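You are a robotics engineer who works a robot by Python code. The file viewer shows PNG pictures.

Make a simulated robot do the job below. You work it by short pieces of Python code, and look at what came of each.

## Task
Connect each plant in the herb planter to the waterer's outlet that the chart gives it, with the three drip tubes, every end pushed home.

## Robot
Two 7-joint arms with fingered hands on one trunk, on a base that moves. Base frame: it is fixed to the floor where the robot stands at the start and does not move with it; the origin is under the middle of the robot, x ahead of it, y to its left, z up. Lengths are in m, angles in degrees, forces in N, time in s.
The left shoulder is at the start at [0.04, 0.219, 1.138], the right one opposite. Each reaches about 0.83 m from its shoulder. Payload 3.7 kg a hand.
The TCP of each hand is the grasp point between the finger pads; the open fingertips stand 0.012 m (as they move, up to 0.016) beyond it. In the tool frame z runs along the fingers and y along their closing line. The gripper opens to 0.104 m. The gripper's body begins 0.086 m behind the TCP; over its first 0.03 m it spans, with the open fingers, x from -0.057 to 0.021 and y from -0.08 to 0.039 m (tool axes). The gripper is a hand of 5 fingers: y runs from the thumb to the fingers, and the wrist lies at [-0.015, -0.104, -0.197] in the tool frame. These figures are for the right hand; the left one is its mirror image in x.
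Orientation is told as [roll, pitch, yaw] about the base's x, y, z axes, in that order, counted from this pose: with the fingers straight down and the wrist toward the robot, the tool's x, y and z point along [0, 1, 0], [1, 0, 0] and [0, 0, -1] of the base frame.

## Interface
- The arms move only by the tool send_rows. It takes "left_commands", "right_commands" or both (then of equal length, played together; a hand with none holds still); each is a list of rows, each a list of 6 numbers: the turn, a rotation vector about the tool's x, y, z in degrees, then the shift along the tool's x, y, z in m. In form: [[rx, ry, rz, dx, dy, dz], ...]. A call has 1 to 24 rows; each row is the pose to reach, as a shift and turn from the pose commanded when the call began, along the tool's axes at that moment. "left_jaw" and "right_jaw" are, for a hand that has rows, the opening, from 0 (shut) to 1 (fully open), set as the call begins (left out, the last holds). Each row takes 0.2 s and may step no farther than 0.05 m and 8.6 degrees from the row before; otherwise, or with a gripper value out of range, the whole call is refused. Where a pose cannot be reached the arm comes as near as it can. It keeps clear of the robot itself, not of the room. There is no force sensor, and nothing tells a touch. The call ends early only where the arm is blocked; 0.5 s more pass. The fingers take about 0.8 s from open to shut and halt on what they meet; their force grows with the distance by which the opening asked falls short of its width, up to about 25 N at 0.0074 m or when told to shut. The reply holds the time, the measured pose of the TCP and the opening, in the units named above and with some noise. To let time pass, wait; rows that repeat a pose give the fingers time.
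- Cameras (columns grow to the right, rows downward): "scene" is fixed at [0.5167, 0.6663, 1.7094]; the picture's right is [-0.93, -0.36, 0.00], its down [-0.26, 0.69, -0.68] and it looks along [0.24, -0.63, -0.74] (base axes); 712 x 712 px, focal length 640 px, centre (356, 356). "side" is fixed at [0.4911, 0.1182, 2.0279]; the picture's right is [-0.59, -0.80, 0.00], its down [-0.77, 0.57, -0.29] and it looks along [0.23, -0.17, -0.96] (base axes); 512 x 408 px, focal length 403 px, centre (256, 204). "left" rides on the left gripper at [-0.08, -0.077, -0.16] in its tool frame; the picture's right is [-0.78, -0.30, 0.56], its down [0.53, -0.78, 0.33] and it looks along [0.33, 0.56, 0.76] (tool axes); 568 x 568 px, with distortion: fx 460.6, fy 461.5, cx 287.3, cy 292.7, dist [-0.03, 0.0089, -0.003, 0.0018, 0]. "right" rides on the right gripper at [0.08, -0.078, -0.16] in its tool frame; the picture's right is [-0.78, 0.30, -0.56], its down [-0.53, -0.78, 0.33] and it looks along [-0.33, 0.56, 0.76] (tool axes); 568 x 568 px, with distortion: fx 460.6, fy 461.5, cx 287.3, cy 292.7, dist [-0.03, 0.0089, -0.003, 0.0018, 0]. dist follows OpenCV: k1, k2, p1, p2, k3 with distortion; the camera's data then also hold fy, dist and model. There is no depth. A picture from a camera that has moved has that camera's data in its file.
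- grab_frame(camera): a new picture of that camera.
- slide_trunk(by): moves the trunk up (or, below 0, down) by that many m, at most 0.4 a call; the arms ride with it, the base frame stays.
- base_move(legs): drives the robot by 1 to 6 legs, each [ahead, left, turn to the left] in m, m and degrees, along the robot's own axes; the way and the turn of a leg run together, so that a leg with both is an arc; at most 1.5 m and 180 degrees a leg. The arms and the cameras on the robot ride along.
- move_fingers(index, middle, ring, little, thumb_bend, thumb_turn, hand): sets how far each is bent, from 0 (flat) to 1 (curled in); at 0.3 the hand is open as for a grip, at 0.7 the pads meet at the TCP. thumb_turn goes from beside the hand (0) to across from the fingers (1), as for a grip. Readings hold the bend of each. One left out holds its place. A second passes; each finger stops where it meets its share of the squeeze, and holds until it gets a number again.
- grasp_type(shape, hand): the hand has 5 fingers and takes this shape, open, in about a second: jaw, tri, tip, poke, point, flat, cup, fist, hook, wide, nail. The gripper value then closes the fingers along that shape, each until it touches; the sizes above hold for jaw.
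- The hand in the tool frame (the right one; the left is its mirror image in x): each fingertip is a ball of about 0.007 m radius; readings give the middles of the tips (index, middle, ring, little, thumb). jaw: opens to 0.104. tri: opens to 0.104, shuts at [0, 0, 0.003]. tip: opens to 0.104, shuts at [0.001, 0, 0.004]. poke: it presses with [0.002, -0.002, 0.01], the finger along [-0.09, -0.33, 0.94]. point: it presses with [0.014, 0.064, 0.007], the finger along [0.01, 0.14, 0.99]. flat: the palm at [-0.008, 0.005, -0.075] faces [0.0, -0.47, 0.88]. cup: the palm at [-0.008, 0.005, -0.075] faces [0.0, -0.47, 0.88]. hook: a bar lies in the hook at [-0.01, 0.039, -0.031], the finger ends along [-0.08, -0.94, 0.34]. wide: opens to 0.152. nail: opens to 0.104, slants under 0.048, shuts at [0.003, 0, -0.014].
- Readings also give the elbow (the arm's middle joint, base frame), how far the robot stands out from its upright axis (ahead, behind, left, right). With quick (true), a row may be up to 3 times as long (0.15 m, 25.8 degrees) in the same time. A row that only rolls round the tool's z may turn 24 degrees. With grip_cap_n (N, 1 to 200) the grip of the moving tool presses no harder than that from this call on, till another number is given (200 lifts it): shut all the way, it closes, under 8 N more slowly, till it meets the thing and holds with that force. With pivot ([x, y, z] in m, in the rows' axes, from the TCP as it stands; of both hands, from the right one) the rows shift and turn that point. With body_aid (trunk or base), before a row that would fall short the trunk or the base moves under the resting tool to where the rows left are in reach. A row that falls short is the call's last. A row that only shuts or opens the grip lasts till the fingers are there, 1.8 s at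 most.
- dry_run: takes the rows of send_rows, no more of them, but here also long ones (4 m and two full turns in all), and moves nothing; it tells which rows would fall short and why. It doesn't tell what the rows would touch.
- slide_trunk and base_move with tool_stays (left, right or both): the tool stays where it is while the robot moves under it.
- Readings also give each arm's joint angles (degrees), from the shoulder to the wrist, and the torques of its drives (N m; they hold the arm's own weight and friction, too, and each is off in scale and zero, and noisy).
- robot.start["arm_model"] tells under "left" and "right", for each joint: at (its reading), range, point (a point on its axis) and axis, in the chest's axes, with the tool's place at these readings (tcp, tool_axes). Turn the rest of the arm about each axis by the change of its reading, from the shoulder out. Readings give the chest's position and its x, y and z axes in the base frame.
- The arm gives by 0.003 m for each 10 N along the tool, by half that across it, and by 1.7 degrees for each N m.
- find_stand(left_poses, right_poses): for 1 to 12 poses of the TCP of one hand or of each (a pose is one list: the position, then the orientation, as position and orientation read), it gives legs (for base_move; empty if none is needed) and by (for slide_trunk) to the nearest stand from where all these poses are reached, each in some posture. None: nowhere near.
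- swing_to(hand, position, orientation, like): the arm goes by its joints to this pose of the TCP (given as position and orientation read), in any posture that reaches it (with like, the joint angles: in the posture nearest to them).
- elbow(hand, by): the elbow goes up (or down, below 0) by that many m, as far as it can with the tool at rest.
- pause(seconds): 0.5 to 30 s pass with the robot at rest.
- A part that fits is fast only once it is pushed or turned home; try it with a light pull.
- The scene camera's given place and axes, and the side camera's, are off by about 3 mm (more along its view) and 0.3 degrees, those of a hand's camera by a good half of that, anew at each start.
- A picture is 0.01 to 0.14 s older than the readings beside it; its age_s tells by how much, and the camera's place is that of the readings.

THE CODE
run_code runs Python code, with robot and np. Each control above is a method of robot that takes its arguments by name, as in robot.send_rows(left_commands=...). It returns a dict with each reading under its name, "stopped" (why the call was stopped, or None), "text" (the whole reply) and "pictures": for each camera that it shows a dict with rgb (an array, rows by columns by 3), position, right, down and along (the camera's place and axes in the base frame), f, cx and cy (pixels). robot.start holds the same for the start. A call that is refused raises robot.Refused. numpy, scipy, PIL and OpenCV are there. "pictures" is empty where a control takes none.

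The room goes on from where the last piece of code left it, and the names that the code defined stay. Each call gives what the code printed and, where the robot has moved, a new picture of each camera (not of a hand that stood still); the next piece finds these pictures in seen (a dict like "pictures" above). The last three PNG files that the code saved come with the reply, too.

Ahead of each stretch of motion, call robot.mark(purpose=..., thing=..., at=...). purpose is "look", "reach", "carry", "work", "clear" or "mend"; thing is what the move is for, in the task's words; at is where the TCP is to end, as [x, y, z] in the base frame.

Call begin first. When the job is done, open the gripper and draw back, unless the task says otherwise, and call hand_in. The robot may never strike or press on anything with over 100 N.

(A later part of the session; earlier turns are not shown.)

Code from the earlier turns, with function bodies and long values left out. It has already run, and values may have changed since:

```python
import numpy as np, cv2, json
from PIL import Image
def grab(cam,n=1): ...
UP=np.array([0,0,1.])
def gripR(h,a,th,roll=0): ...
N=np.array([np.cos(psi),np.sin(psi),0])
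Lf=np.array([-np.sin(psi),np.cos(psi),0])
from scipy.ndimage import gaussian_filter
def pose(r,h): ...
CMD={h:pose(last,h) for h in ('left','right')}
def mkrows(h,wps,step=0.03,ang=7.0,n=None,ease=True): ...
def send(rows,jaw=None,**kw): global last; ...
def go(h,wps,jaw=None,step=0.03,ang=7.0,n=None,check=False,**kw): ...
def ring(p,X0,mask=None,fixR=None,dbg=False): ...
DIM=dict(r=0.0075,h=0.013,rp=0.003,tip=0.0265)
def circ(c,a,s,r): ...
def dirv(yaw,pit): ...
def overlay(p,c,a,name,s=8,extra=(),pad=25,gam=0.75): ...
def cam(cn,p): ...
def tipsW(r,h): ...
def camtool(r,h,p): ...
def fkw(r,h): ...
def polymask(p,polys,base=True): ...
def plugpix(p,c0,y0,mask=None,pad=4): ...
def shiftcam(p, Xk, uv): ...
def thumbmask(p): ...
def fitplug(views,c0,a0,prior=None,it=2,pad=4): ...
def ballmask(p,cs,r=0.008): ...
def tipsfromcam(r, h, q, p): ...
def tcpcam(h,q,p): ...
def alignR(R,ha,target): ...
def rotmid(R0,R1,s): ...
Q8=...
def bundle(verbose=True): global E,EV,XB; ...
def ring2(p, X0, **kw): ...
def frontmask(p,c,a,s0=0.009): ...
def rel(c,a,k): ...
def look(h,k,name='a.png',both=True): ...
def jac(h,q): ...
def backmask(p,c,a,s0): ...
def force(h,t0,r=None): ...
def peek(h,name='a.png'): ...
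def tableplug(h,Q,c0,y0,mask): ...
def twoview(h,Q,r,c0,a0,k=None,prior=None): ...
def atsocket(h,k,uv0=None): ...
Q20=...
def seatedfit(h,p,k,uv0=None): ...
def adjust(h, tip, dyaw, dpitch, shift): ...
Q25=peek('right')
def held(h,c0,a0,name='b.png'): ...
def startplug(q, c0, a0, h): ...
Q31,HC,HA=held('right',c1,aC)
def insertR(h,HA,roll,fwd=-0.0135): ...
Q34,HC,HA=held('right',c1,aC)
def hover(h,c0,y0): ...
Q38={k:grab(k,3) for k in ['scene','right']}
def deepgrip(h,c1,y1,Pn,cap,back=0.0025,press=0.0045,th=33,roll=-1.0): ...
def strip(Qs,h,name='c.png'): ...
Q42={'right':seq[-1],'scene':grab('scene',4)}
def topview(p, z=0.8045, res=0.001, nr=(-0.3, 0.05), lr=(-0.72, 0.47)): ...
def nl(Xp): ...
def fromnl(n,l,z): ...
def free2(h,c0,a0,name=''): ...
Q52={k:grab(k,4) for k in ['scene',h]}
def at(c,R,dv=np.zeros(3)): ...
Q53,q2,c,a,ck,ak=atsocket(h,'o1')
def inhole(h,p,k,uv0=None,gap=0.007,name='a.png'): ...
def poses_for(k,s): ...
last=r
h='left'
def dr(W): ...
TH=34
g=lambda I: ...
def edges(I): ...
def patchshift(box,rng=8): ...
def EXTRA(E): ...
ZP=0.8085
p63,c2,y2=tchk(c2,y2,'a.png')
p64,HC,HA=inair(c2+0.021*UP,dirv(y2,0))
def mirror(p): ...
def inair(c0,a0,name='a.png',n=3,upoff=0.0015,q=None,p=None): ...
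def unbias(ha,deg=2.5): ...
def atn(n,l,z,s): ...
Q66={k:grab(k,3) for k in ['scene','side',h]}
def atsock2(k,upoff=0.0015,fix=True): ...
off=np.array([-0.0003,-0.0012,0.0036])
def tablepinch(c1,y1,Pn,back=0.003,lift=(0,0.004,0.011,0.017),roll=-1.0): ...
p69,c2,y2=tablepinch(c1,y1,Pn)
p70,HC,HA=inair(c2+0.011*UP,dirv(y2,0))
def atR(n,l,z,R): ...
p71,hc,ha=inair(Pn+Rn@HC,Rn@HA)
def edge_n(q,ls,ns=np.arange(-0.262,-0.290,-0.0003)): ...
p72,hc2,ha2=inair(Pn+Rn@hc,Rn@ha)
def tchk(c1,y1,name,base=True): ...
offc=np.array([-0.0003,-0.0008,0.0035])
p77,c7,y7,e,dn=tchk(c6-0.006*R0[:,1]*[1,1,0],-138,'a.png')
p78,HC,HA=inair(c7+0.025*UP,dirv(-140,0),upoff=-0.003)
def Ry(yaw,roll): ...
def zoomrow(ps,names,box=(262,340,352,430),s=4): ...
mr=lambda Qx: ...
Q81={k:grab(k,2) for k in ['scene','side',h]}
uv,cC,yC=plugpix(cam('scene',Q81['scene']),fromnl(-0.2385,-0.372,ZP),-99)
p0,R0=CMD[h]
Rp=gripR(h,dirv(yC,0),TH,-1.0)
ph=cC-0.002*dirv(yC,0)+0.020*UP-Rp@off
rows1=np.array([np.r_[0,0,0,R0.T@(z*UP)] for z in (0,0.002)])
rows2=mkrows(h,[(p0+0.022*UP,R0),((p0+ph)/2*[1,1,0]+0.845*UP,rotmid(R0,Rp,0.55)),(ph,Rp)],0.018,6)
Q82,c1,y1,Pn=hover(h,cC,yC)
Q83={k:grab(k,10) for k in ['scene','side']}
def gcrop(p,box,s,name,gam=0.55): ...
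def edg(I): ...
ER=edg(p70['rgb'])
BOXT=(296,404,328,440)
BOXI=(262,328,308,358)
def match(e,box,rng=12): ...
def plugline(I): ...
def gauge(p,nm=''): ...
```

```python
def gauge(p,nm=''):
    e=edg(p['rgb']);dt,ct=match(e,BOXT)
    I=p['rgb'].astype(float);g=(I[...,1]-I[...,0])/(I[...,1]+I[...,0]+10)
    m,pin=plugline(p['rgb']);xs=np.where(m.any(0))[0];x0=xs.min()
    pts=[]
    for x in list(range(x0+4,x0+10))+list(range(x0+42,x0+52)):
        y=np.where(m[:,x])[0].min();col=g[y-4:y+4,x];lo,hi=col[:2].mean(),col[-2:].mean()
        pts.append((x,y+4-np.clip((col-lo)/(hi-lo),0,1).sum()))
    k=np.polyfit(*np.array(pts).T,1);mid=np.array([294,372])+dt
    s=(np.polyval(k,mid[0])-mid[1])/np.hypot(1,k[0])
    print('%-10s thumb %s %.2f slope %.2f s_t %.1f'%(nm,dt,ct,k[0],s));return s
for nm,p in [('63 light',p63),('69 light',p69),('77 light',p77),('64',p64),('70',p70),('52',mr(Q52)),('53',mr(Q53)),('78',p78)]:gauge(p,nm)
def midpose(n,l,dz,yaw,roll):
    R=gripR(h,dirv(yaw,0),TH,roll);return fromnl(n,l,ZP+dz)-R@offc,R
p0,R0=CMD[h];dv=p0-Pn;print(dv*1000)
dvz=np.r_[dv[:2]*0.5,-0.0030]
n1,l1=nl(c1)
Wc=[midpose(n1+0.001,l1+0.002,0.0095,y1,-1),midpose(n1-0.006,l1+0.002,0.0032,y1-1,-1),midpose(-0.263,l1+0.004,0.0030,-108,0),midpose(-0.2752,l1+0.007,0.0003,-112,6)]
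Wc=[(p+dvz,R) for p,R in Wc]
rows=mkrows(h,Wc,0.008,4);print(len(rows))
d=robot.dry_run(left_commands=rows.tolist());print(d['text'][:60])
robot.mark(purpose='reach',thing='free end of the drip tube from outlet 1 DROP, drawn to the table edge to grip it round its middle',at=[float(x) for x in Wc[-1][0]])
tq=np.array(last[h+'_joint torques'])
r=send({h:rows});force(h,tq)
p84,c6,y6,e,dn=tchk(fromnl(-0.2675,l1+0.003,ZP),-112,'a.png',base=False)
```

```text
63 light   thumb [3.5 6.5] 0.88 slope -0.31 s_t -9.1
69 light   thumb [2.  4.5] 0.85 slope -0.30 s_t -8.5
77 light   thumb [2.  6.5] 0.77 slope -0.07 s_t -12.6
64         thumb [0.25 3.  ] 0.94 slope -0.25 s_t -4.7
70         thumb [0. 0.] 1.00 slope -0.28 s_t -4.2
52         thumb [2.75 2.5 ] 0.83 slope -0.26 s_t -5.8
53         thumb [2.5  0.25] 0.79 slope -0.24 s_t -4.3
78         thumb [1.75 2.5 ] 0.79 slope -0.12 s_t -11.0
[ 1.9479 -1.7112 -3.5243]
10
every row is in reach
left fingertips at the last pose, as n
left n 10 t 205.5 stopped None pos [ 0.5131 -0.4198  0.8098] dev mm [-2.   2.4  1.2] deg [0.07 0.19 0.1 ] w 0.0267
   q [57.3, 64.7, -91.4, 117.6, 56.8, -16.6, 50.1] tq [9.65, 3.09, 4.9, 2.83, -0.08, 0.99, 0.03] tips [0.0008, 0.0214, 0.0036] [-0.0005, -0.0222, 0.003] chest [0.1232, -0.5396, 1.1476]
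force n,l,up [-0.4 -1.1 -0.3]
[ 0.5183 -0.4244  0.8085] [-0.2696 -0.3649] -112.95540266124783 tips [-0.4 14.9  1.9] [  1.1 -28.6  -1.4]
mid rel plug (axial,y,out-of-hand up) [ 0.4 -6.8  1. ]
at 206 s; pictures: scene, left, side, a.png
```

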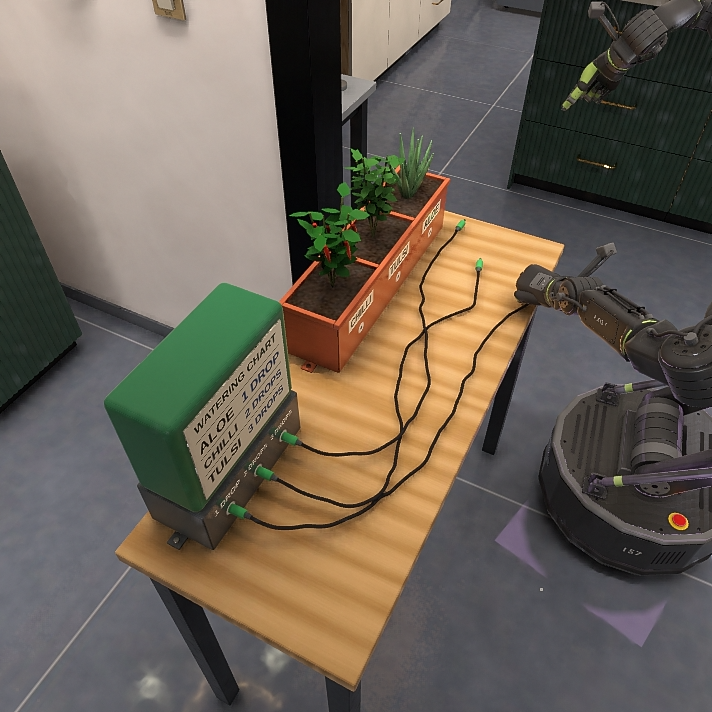

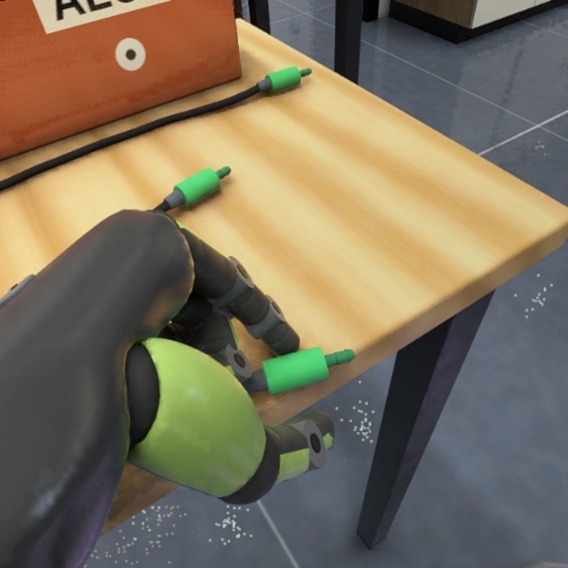

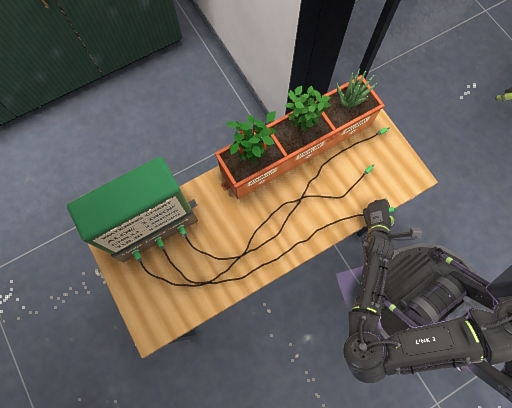

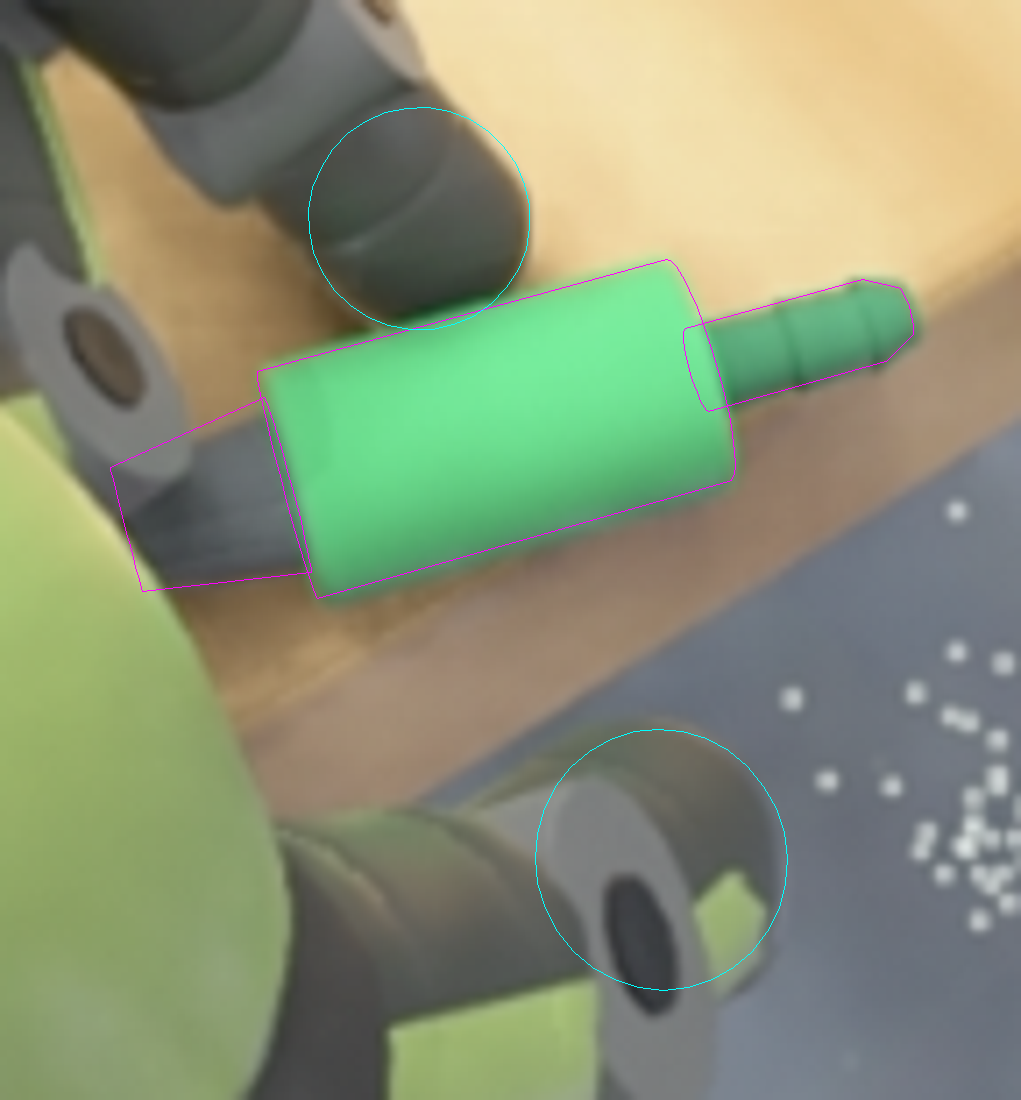

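```python
p0,R0=CMD[h];a6=dirv(y6,0);tq=np.array(last[h+'_joint torques'])
yh=R0[:,1]*[1,1,0];yh/=np.linalg.norm(yh)
r=go(h,[(p0+0.0040*yh-0.0022*a6-0.0016*UP,R0)],n=2)
r=send({h:np.zeros((1,6))},{h:0.0},grip_cap_n=1.5);force(h,tq)
p85,c7,y7,e,dn=tchk(c6-0.003*yh,y6,'a.png');gauge(p85)
Image.fromarray(np.vstack([zoomrow([p69,p85,p77],['69 table','85 now','77 too deep'])])).save('b.png')
```

```text
left n 2 t 206.3 stopped None pos [ 0.5178 -0.4203  0.8101] dev mm [-1.9  1.3  3.1] deg [-0.05  0.13  0.09] w 0.0263
   q [58.1, 64.2, -92.0, 116.7, 58.1, -16.3, 49.1] tq [10.08, 2.62, 3.97, 1.7, -0.03, 0.86, -0.04] tips [0.0, 0.0204, 0.0044] [-0.0005, -0.0222, 0.003] chest [0.1231, -0.5398, 1.1476]
left n 1 t 207.5 stopped None pos [ 0.5164 -0.4207  0.8106] dev mm [-3.3  0.9  3.6] deg [-0.09  0.04  0.19] w 0.0109
   q [58.1, 64.2, -91.9, 116.7, 58.0, -16.2, 49.1] tq [8.68, 3.42, 3.84, 2.19, -0.11, 0.32, -0.05] tips [-0.0012, 0.0125, 0.0037] [0.0004, -0.0146, 0.0033] chest [0.1233, -0.5399, 1.1476]
force n,l,up [-1.   1.  -2.4]
[ 0.5167 -0.424   0.8085] [-0.2713 -0.3648] -113.19906005647667 tips [-0.  12.9  3.3] [ -1.  -14.   -0.1]
mid rel plug (axial,y,out-of-hand up) [-0.5 -0.4  1.6]
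           thumb [2.25 7.5 ] 0.86 slope -0.26 s_t -10.9
at 208 s; pictures: scene, left, side, a.png, b.png
```

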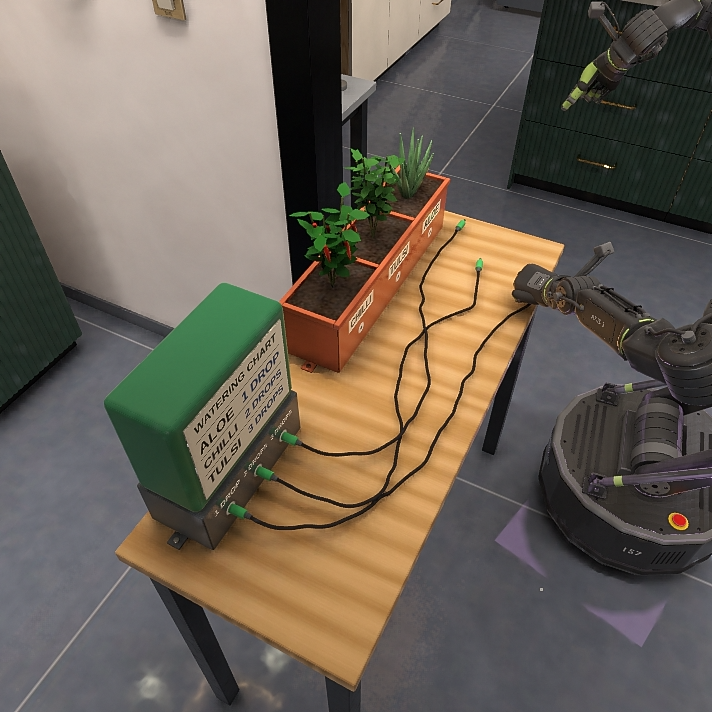

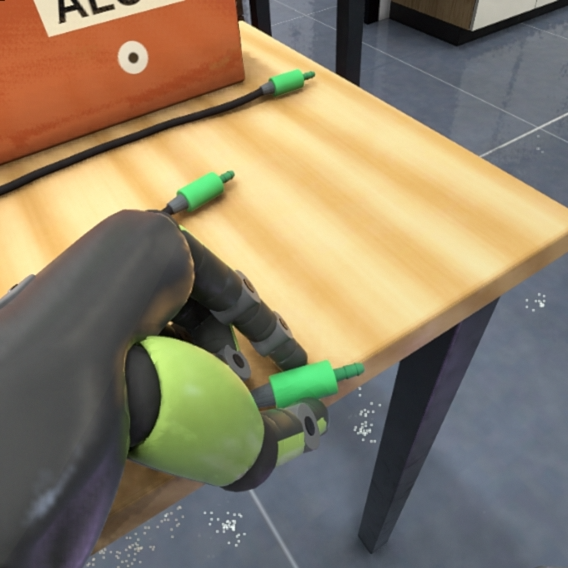

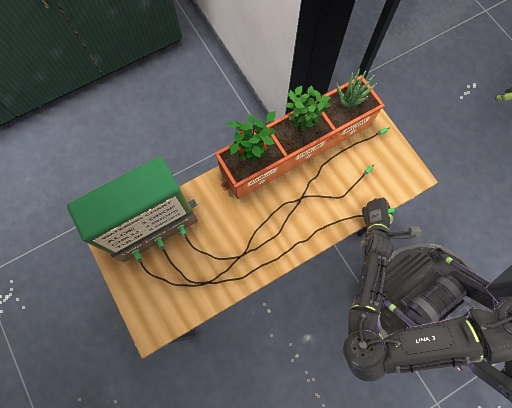

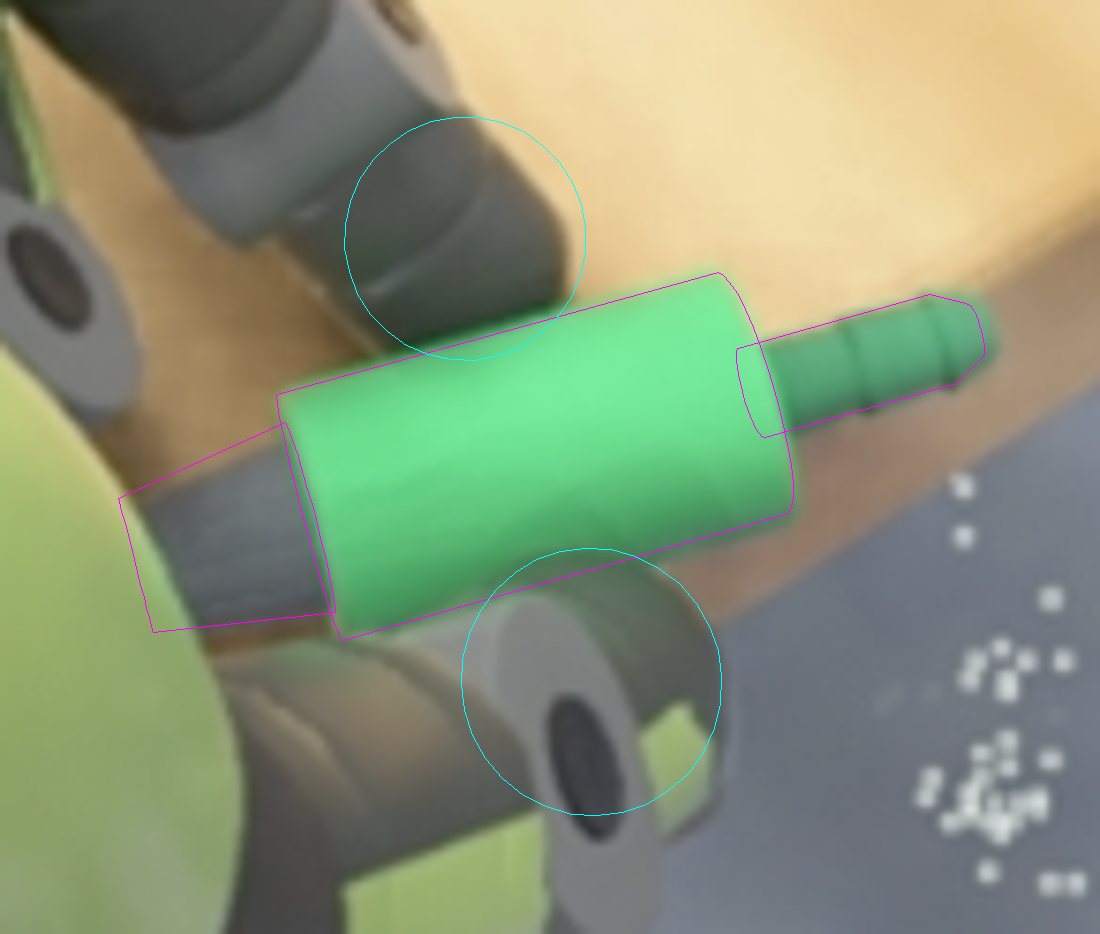

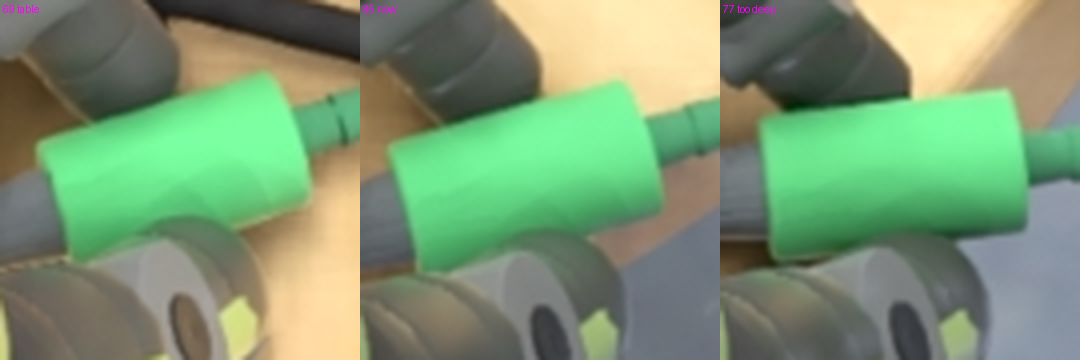

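```python
p0,R0=CMD[h]
robot.mark(purpose='carry',thing='drip tube from outlet 1 DROP to the aloe inlet',at=[float(x) for x in XB['aloe']-0.04*N])
rows=np.array([np.r_[0,0,0,R0.T@(z*UP)] for z in (0,0.002,0.008,0.016,0.024)])
r=send({h:rows},{h:0.0},grip_cap_n=25)
p86,HC,HA=inair(c7+0.021*UP,dirv(y7,0),upoff=-0.0003);gauge(p86)
Image.fromarray(np.vstack([zoomrow([p70,p86,mr(Q52),p78],['70 table','86 now','52 good','78 too deep'])])).save('b.png')
```

```text
left n 5 t 208.9 stopped None pos [ 0.5181 -0.4208  0.8326] dev mm [-1.6  0.8  1.6] deg [0.17 0.15 0.21] w 0.0088
   q [63.1, 65.5, -93.8, 119.4, 59.9, -18.3, 50.5] tq [10.07, 2.37, 5.39, 2.84, -0.08, 1.06, 0.01] tips [-0.0018, 0.01, 0.0035] [0.001, -0.0142, 0.0032] chest [0.1239, -0.5406, 1.1458]
plug [ 0.5169 -0.4235  0.8294] yaw -118.5 pitch 2.7 sd [0.04 0.05 0.05 0.24 0.41] tip [ 0.5043 -0.4468  0.8307]
tips in plug frame (axial,left,up) mm [-0.6 11.6  1.6] [ -0.5 -12.5  -2.2]
in hand [-1.0156 -1.6808  3.4419] [-0.8562 -0.1075  0.5053]
           thumb [0.   4.25] 0.86 slope -0.22 s_t -6.9
at 209 s; pictures: scene, left, side, a.png, b.png
```

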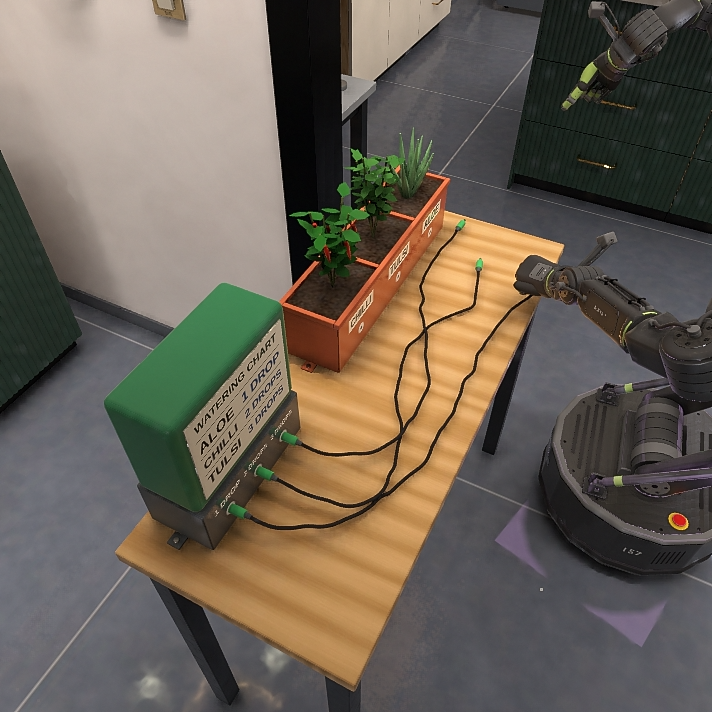

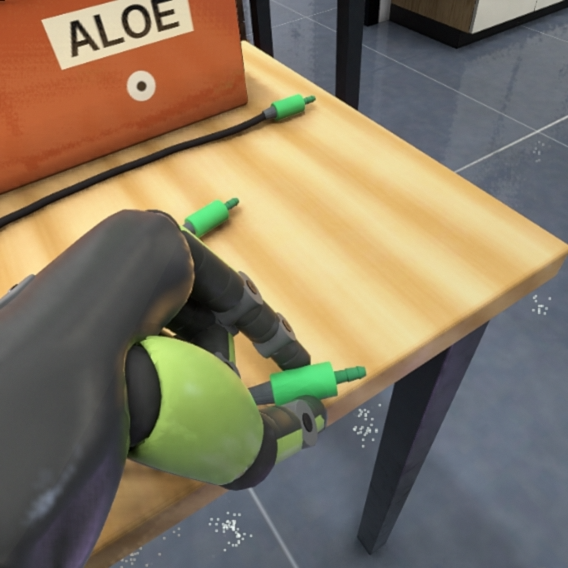

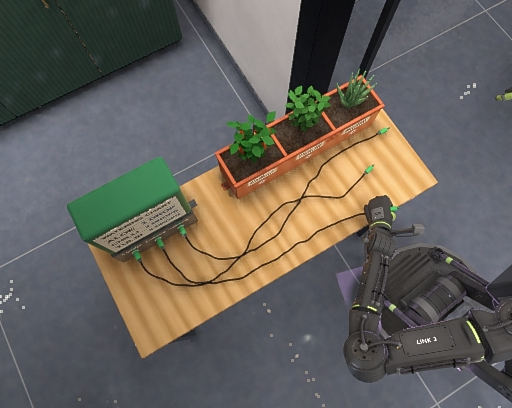

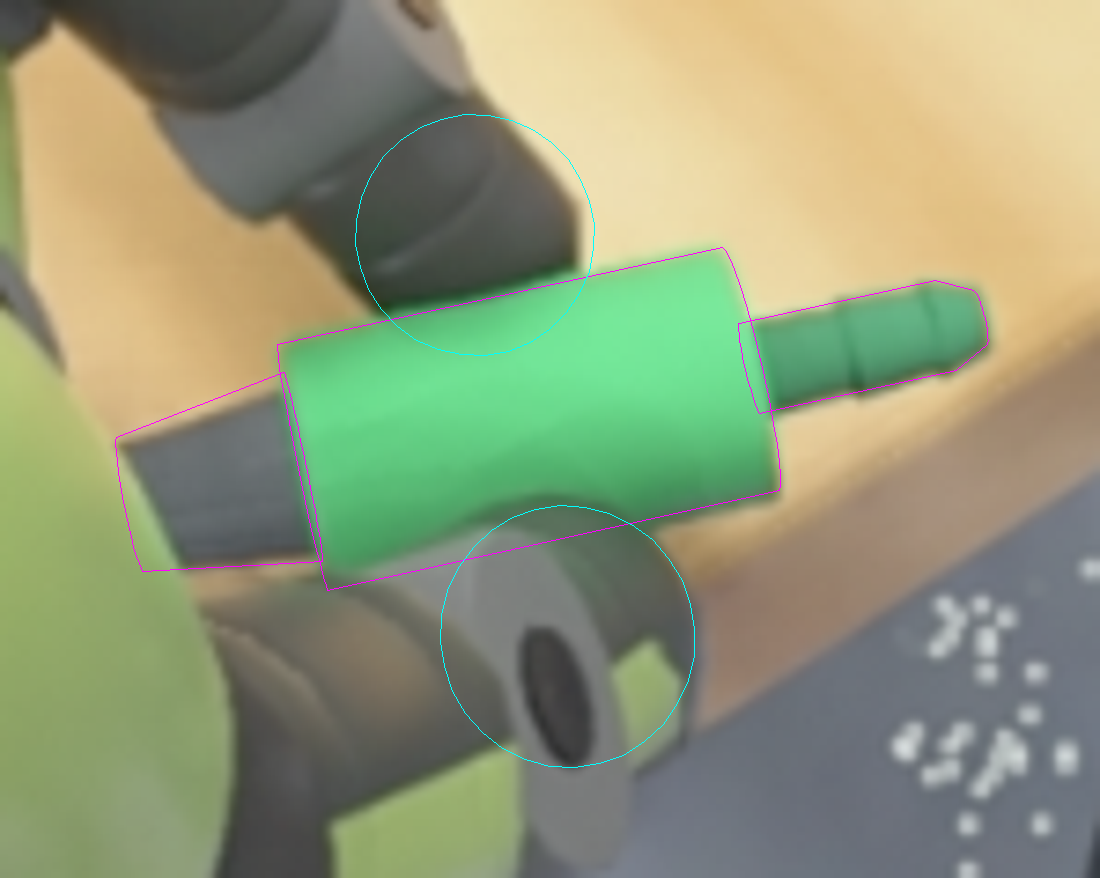

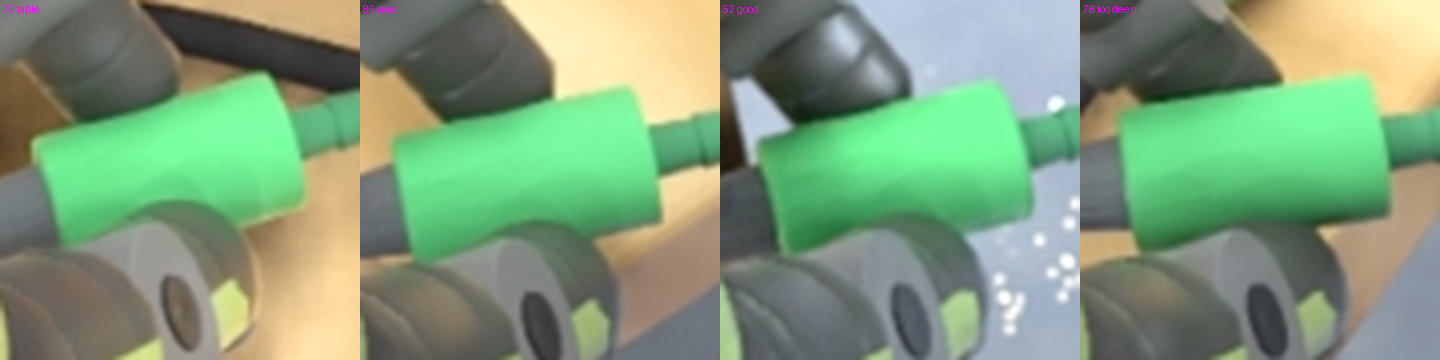

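```python
HAu=unbias(HA,1.5)
def Rplug(yaw,roll,ha=None):
    ha=HAu if ha is None else ha
    return alignR(gripR(h,dirv(yaw,0),TH,roll),ha,dirv(yaw,0))
W1=[atR(-0.25,-0.393,0.862,Rplug(-108,0)),atR(-0.175,-0.422,0.876,Rplug(-86,-6)),atR(-0.105,-0.423,0.868,Rplug(-52,-10))]
rows=mkrows(h,W1,0.014,5.5);print(len(rows))
d=robot.dry_run(left_commands=rows.tolist());print(d['text'][:60])
assert 'every row' in d['text']
r=send({h:rows})
Q87={k:grab(k,2) for k in ['scene','side',h]};gauge(Q87[h])
strip([p86,Q87[h]],h)
Image.fromarray(np.vstack([topview(cam(k,Q87[k]))[0] for k in ['side','scene']])).save('b.png')
```

```text
19
every row is in reach
left fingertips at the last pose, as n
left n 19 t 213.4 stopped None pos [ 0.672  -0.4968  0.8734] dev mm [-3.2  0.   3.3] deg [ 0.29 -0.05 -0.29] w 0.0072
   q [64.1, 25.9, -75.5, 101.8, 30.4, -85.7, 126.9] tq [15.33, -1.11, 5.38, 2.85, -0.79, 0.67, 0.04] tips [-0.0012, 0.0109, 0.0047] [-0.0002, -0.012, 0.0015] chest [0.1243, -0.5423, 1.1468]
           thumb [-0.75  1.75] 0.91 slope -0.16 s_t -7.3
at 214 s; pictures: scene, left, side, c.png, b.png
```

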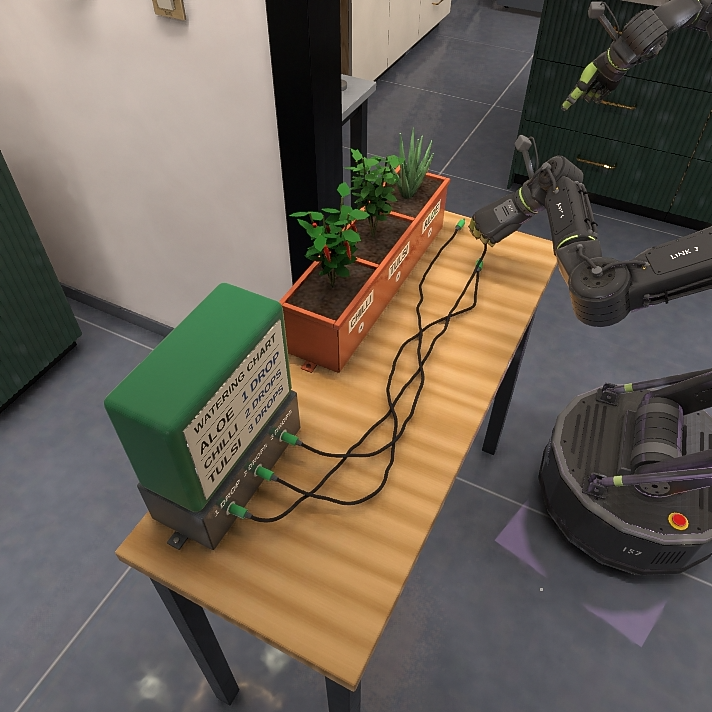

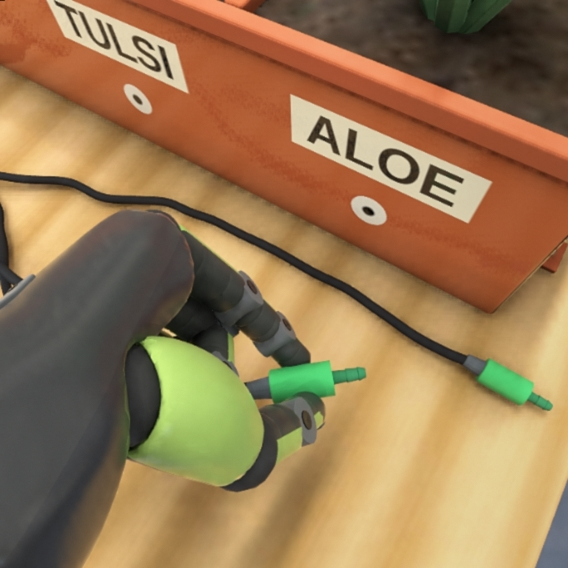

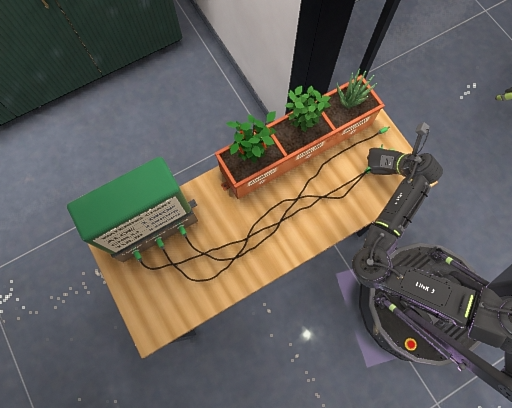

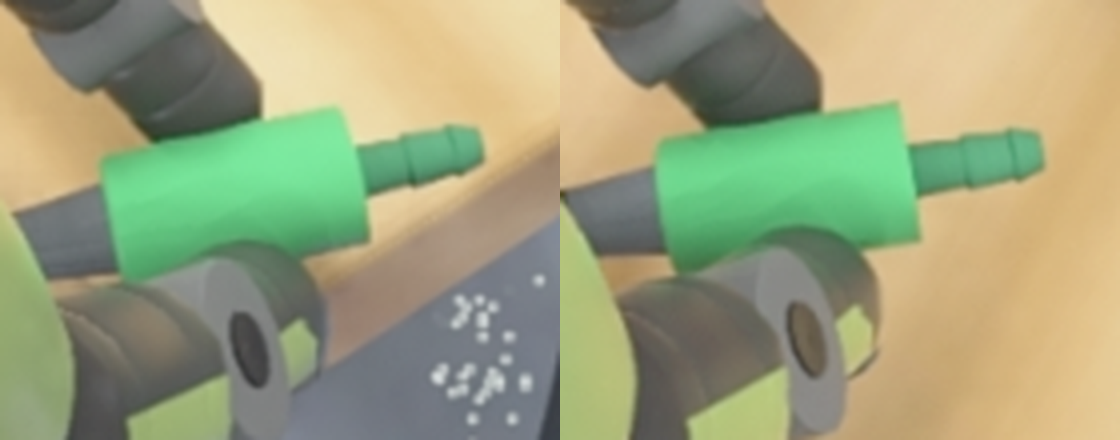

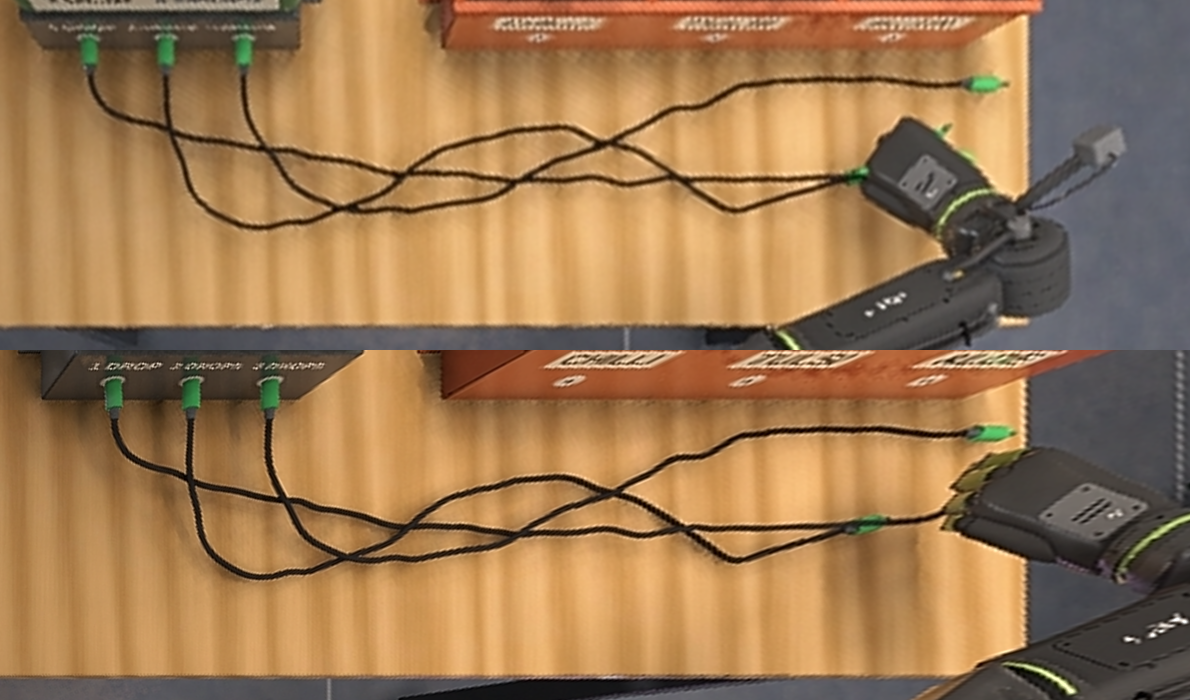

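```python
Q88={k:grab(k,8) for k in ['scene','side']}
gcrop(Q88['scene'],(220,390,430,540),6,'b.png',0.6);gcrop(Q88['scene'],(370,240,500,420),6,'c.png',0.6)
Pn,Rn=pose(last,h)
p88,HC,HA=inair(Pn+Rn@HC,Rn@HA,upoff=-0.0007)
```

```text
plug [ 0.6749 -0.5005  0.8713] yaw -53.6 pitch 5.4 sd [0.04 0.04 0.05 0.14 0.46] tip [ 0.6905 -0.5217  0.8738]
tips in plug frame (axial,left,up) mm [-1.4 11.2 -3.5] [ -0.4 -11.1   2.4]
in hand [-1.7262 -0.8413  2.9825] [-0.8854 -0.1437  0.4421]
at 218 s; pictures: b.png, c.png, a.png
```

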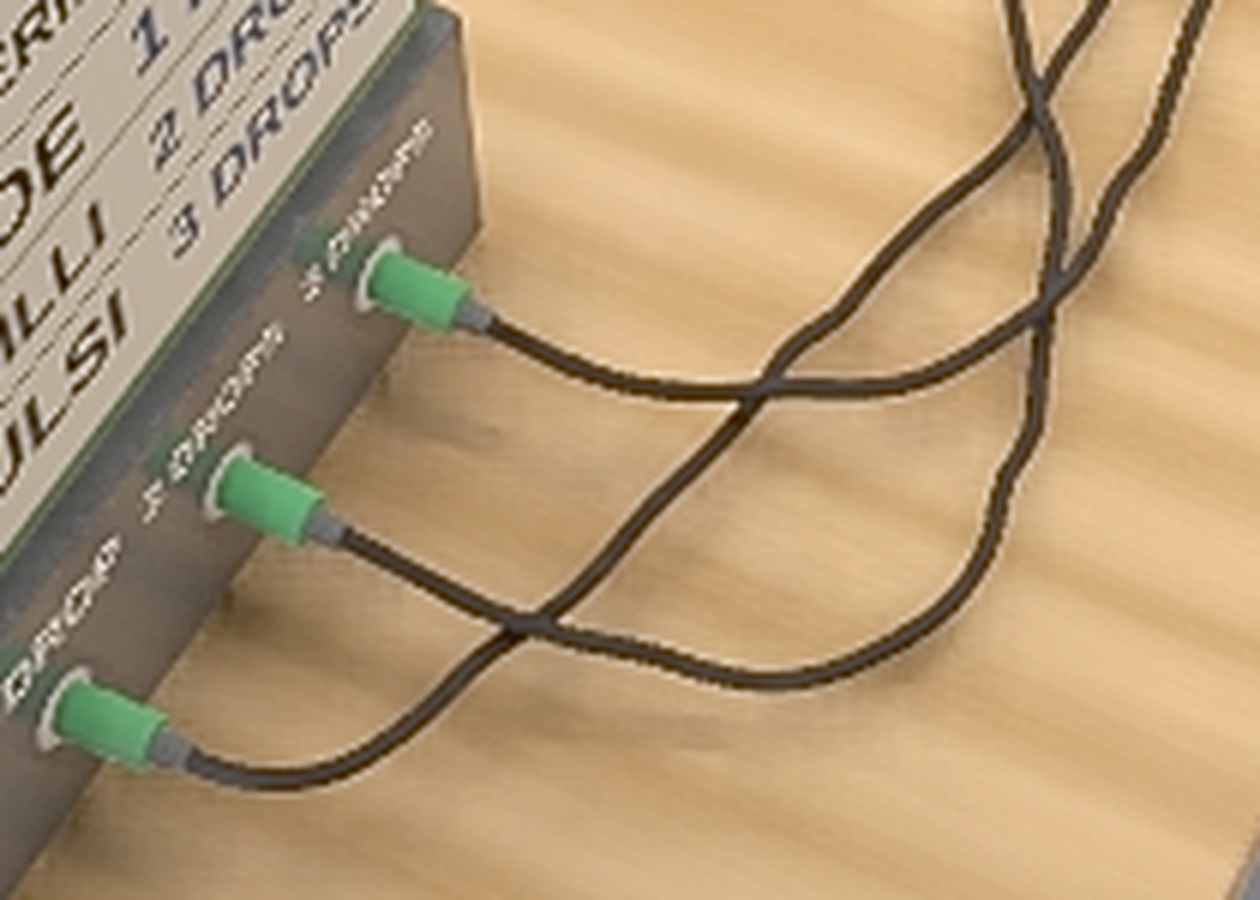

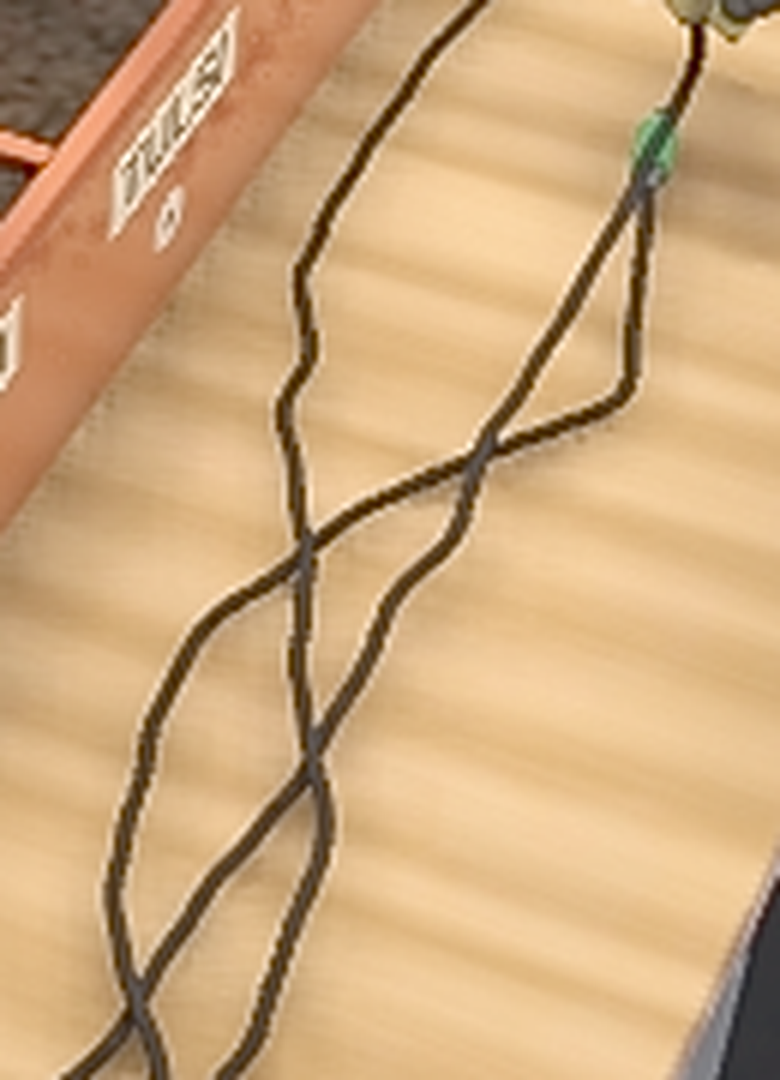

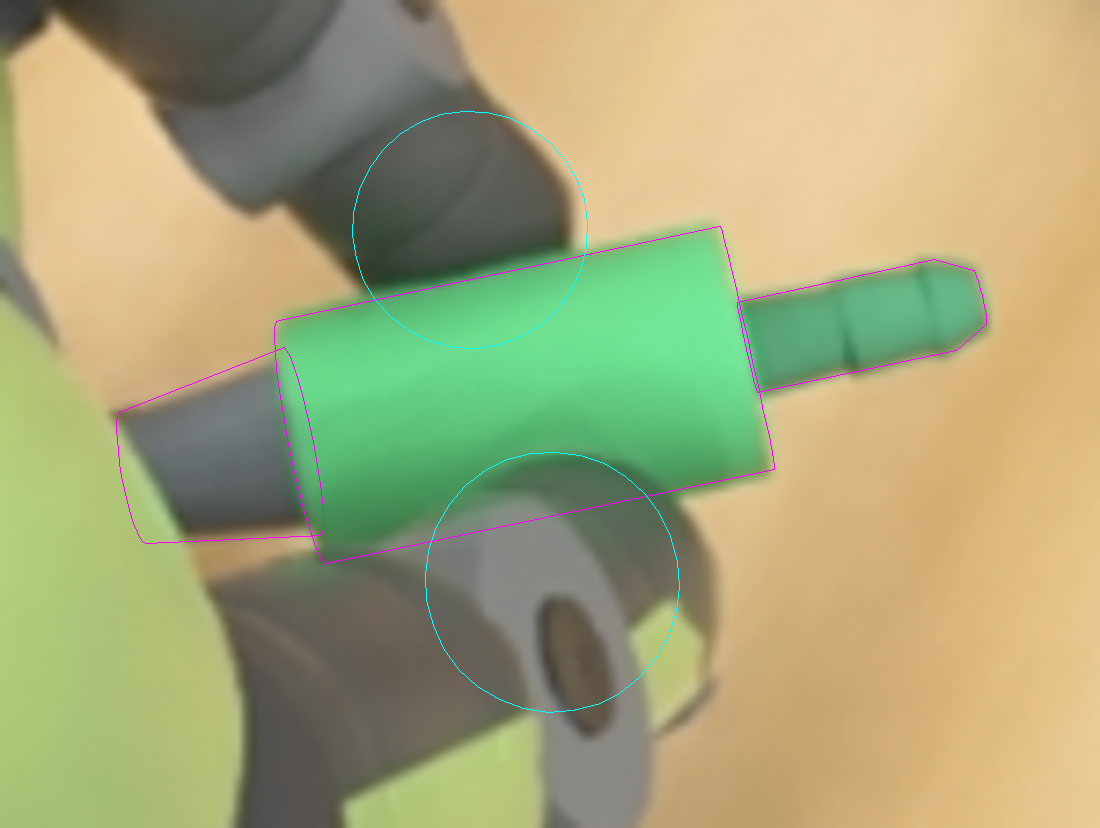

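```python
HAu=unbias(HA,2.0);HAu=HAu+[0,-0.03,0];HAu/=np.linalg.norm(HAu)
RI=Rplug(-8.0,-12)
W2=[atR(-0.066,-0.409,0.856,Rplug(-26,-11)),(XB['aloe']-0.039*N+0.0008*Lf-RI@HC-0.002*UP,RI)]
rows=mkrows(h,W2,0.012,5.0);print(len(rows))
d=robot.dry_run(left_commands=rows.tolist());print(d['text'][:60])
assert 'every row' in d['text']
r=send({h:rows})
Q89,q2,c,a=atsock2('aloe',upoff=-0.0007);gauge(Q89[h])
```

```text
12
every row is in reach
left fingertips at the last pose, as n
left n 12 t 223.9 stopped None pos [ 0.7386 -0.4806  0.8474] dev mm [-2.4  2.5  0.5] deg [-0.15  0.01 -0.36] w 0.0077
   q [66.0, 2.2, -69.8, 62.4, 25.7, -103.4, 151.8] tq [18.24, -2.32, 4.03, 2.97, -0.73, 0.04, 0.07] tips [-0.0006, 0.0112, 0.0045] [-0.0002, -0.012, 0.0015] chest [0.1253, -0.5419, 1.1469]
cam shift [-0.61  0.19 -0.1 ]
plug [ 0.7408 -0.4814  0.8471] yaw -12.5 pitch -0.4 sd [0.05 0.03 0.05 0.15 0.54] tip [ 0.7667 -0.4871  0.8469]
tips in plug frame (axial,left,up) mm [-1.4 10.6 -4.2] [  2.5 -11.3   2.9]
in hand [-0.3673 -0.074   2.165 ] [-0.8407 -0.2445  0.4832]
tip-hole (n,left,up) mm [-16.01   0.42  -0.36] centre [-42.36   3.28  -0.15] yaw,pitch [-6.2 -0.4]
           thumb [-2.5  -1.75] 0.84 slope -0.11 s_t -5.2
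at 225 s; pictures: scene, left, side, a.png, b.png
```

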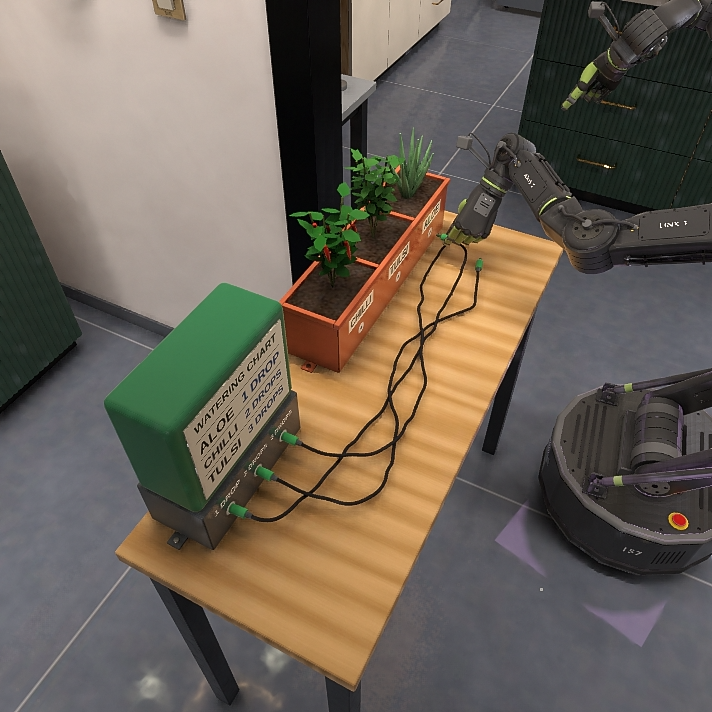

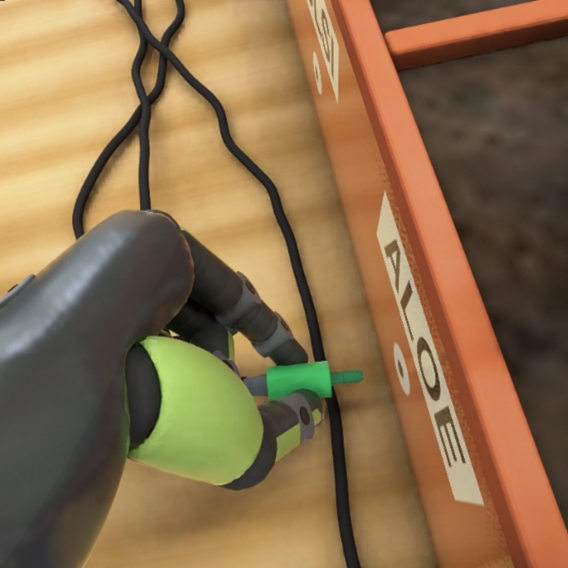

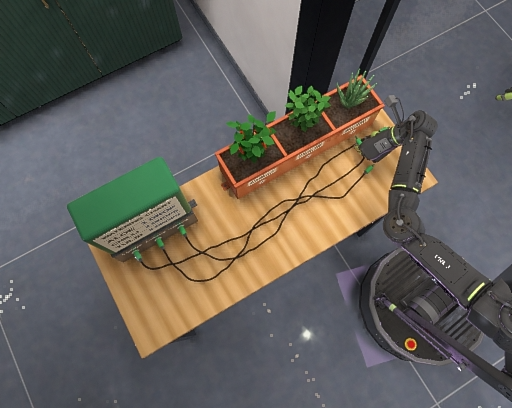

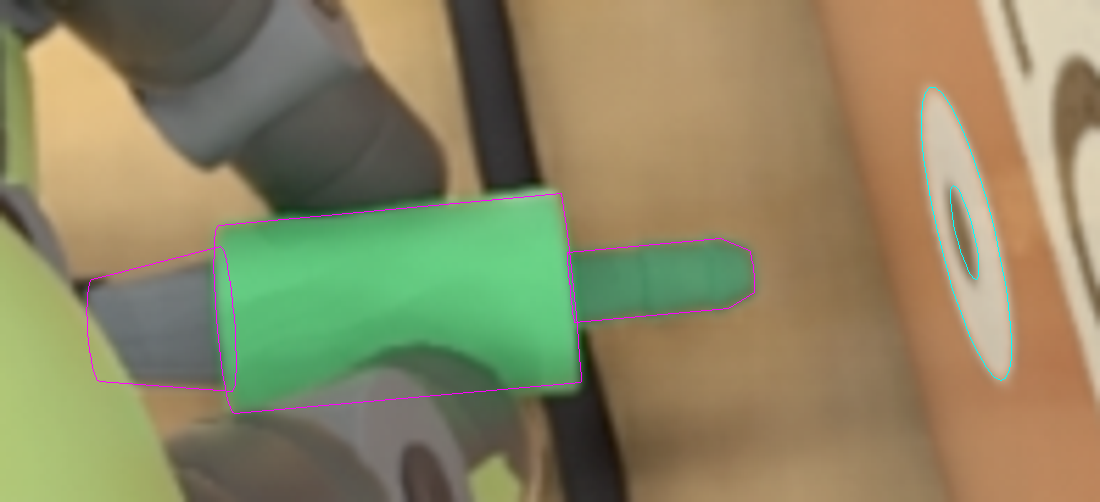

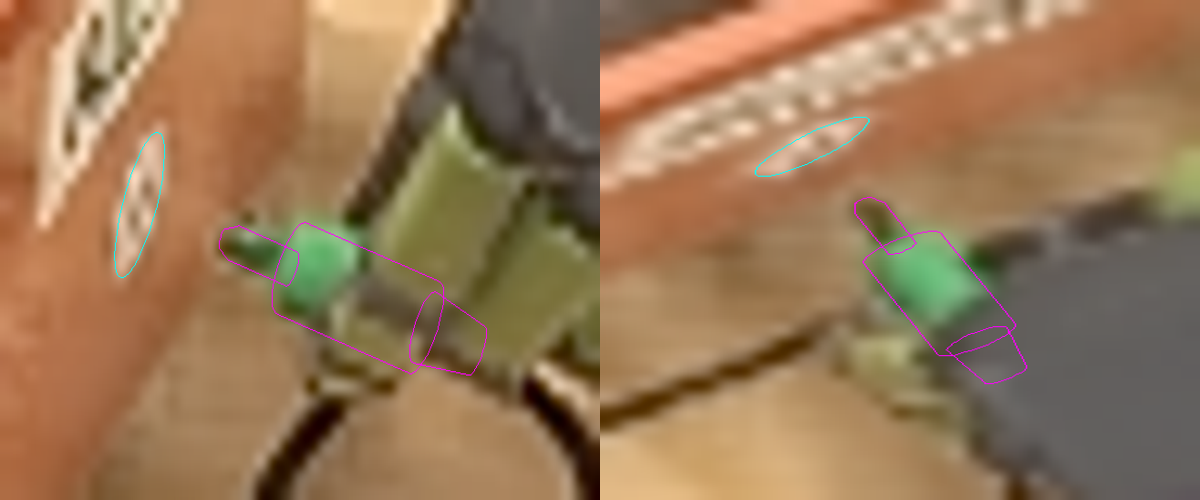

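```python
tcpnow,Rn=tcpcam(h,q2,Q89[h]);tip=c+a*DIM['tip']
pa,Ra=adjust(h,tip,4.5,1.0,0.0002*Lf+0.0003*UP)
robot.mark(purpose='work',thing='push the drip tube from outlet 1 DROP into the aloe inlet',at=[float(x) for x in pa+0.03*N])
r=go(h,[(pa+0.0115*N,Ra)],n=4);t0=np.array(r[h+'_joint torques'])
Q90={h:grab(h,2)};p=Q90[h];q=cam(h,p);q2=shiftcam(q,XB['aloe'],ring(shiftcam(q,XB['aloe'],ring(q,XB['aloe'])),XB['aloe']))
Pn,Rn=tcpcam(h,q2,p);_,hc,ha=inair(Pn+Rn@np.array([-0.0004,0,0.0022]),Rn@np.array([-0.84,-0.245,0.483]),q=q2,p=p,upoff=-0.0007,name=None);c,a=Pn+Rn@hc,Rn@ha;rel(c,a,'aloe')
overlay(q2,c,a,'a.png',extra=[circ(XB['aloe'],N,0,0.011),circ(XB['aloe'],N,0,0.0035)],pad=15);gauge(p)
```

```text
left n 4 t 225.9 stopped None pos [ 0.7494 -0.4861  0.8478] dev mm [-2.6  0.2  1.1] deg [-0.16 -0.1  -0.04] w 0.0074
   q [67.6, -1.4, -70.7, 55.0, 26.2, -102.1, 155.2] tq [18.29, -2.75, 3.26, 2.42, -0.79, 0.21, 0.02] tips [-0.0011, 0.0117, 0.0047] [-0.0002, -0.012, 0.0015] chest [0.1253, -0.542, 1.1472]
plug [ 0.7509 -0.4849  0.8467] yaw -8.3 pitch -0.3 sd [0.05 0.03 0.05 0.15 0.59] tip [ 0.7771 -0.4887  0.8466]
tips in plug frame (axial,left,up) mm [-0.8 11.2 -4.3] [  2.6 -11.4   2.8]
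in hand [-0.2559 -0.0228  2.0252] [-0.8316 -0.2444  0.4988]
tip-hole (n,left,up) mm [-5.5  -0.07 -0.64] centre [-31.98   0.86  -0.48] yaw,pitch [-2.  -0.3]
           thumb [-2.5 -2. ] 0.82 slope -0.10 s_t -5.1
at 226 s; pictures: scene, left, side, a.png
```

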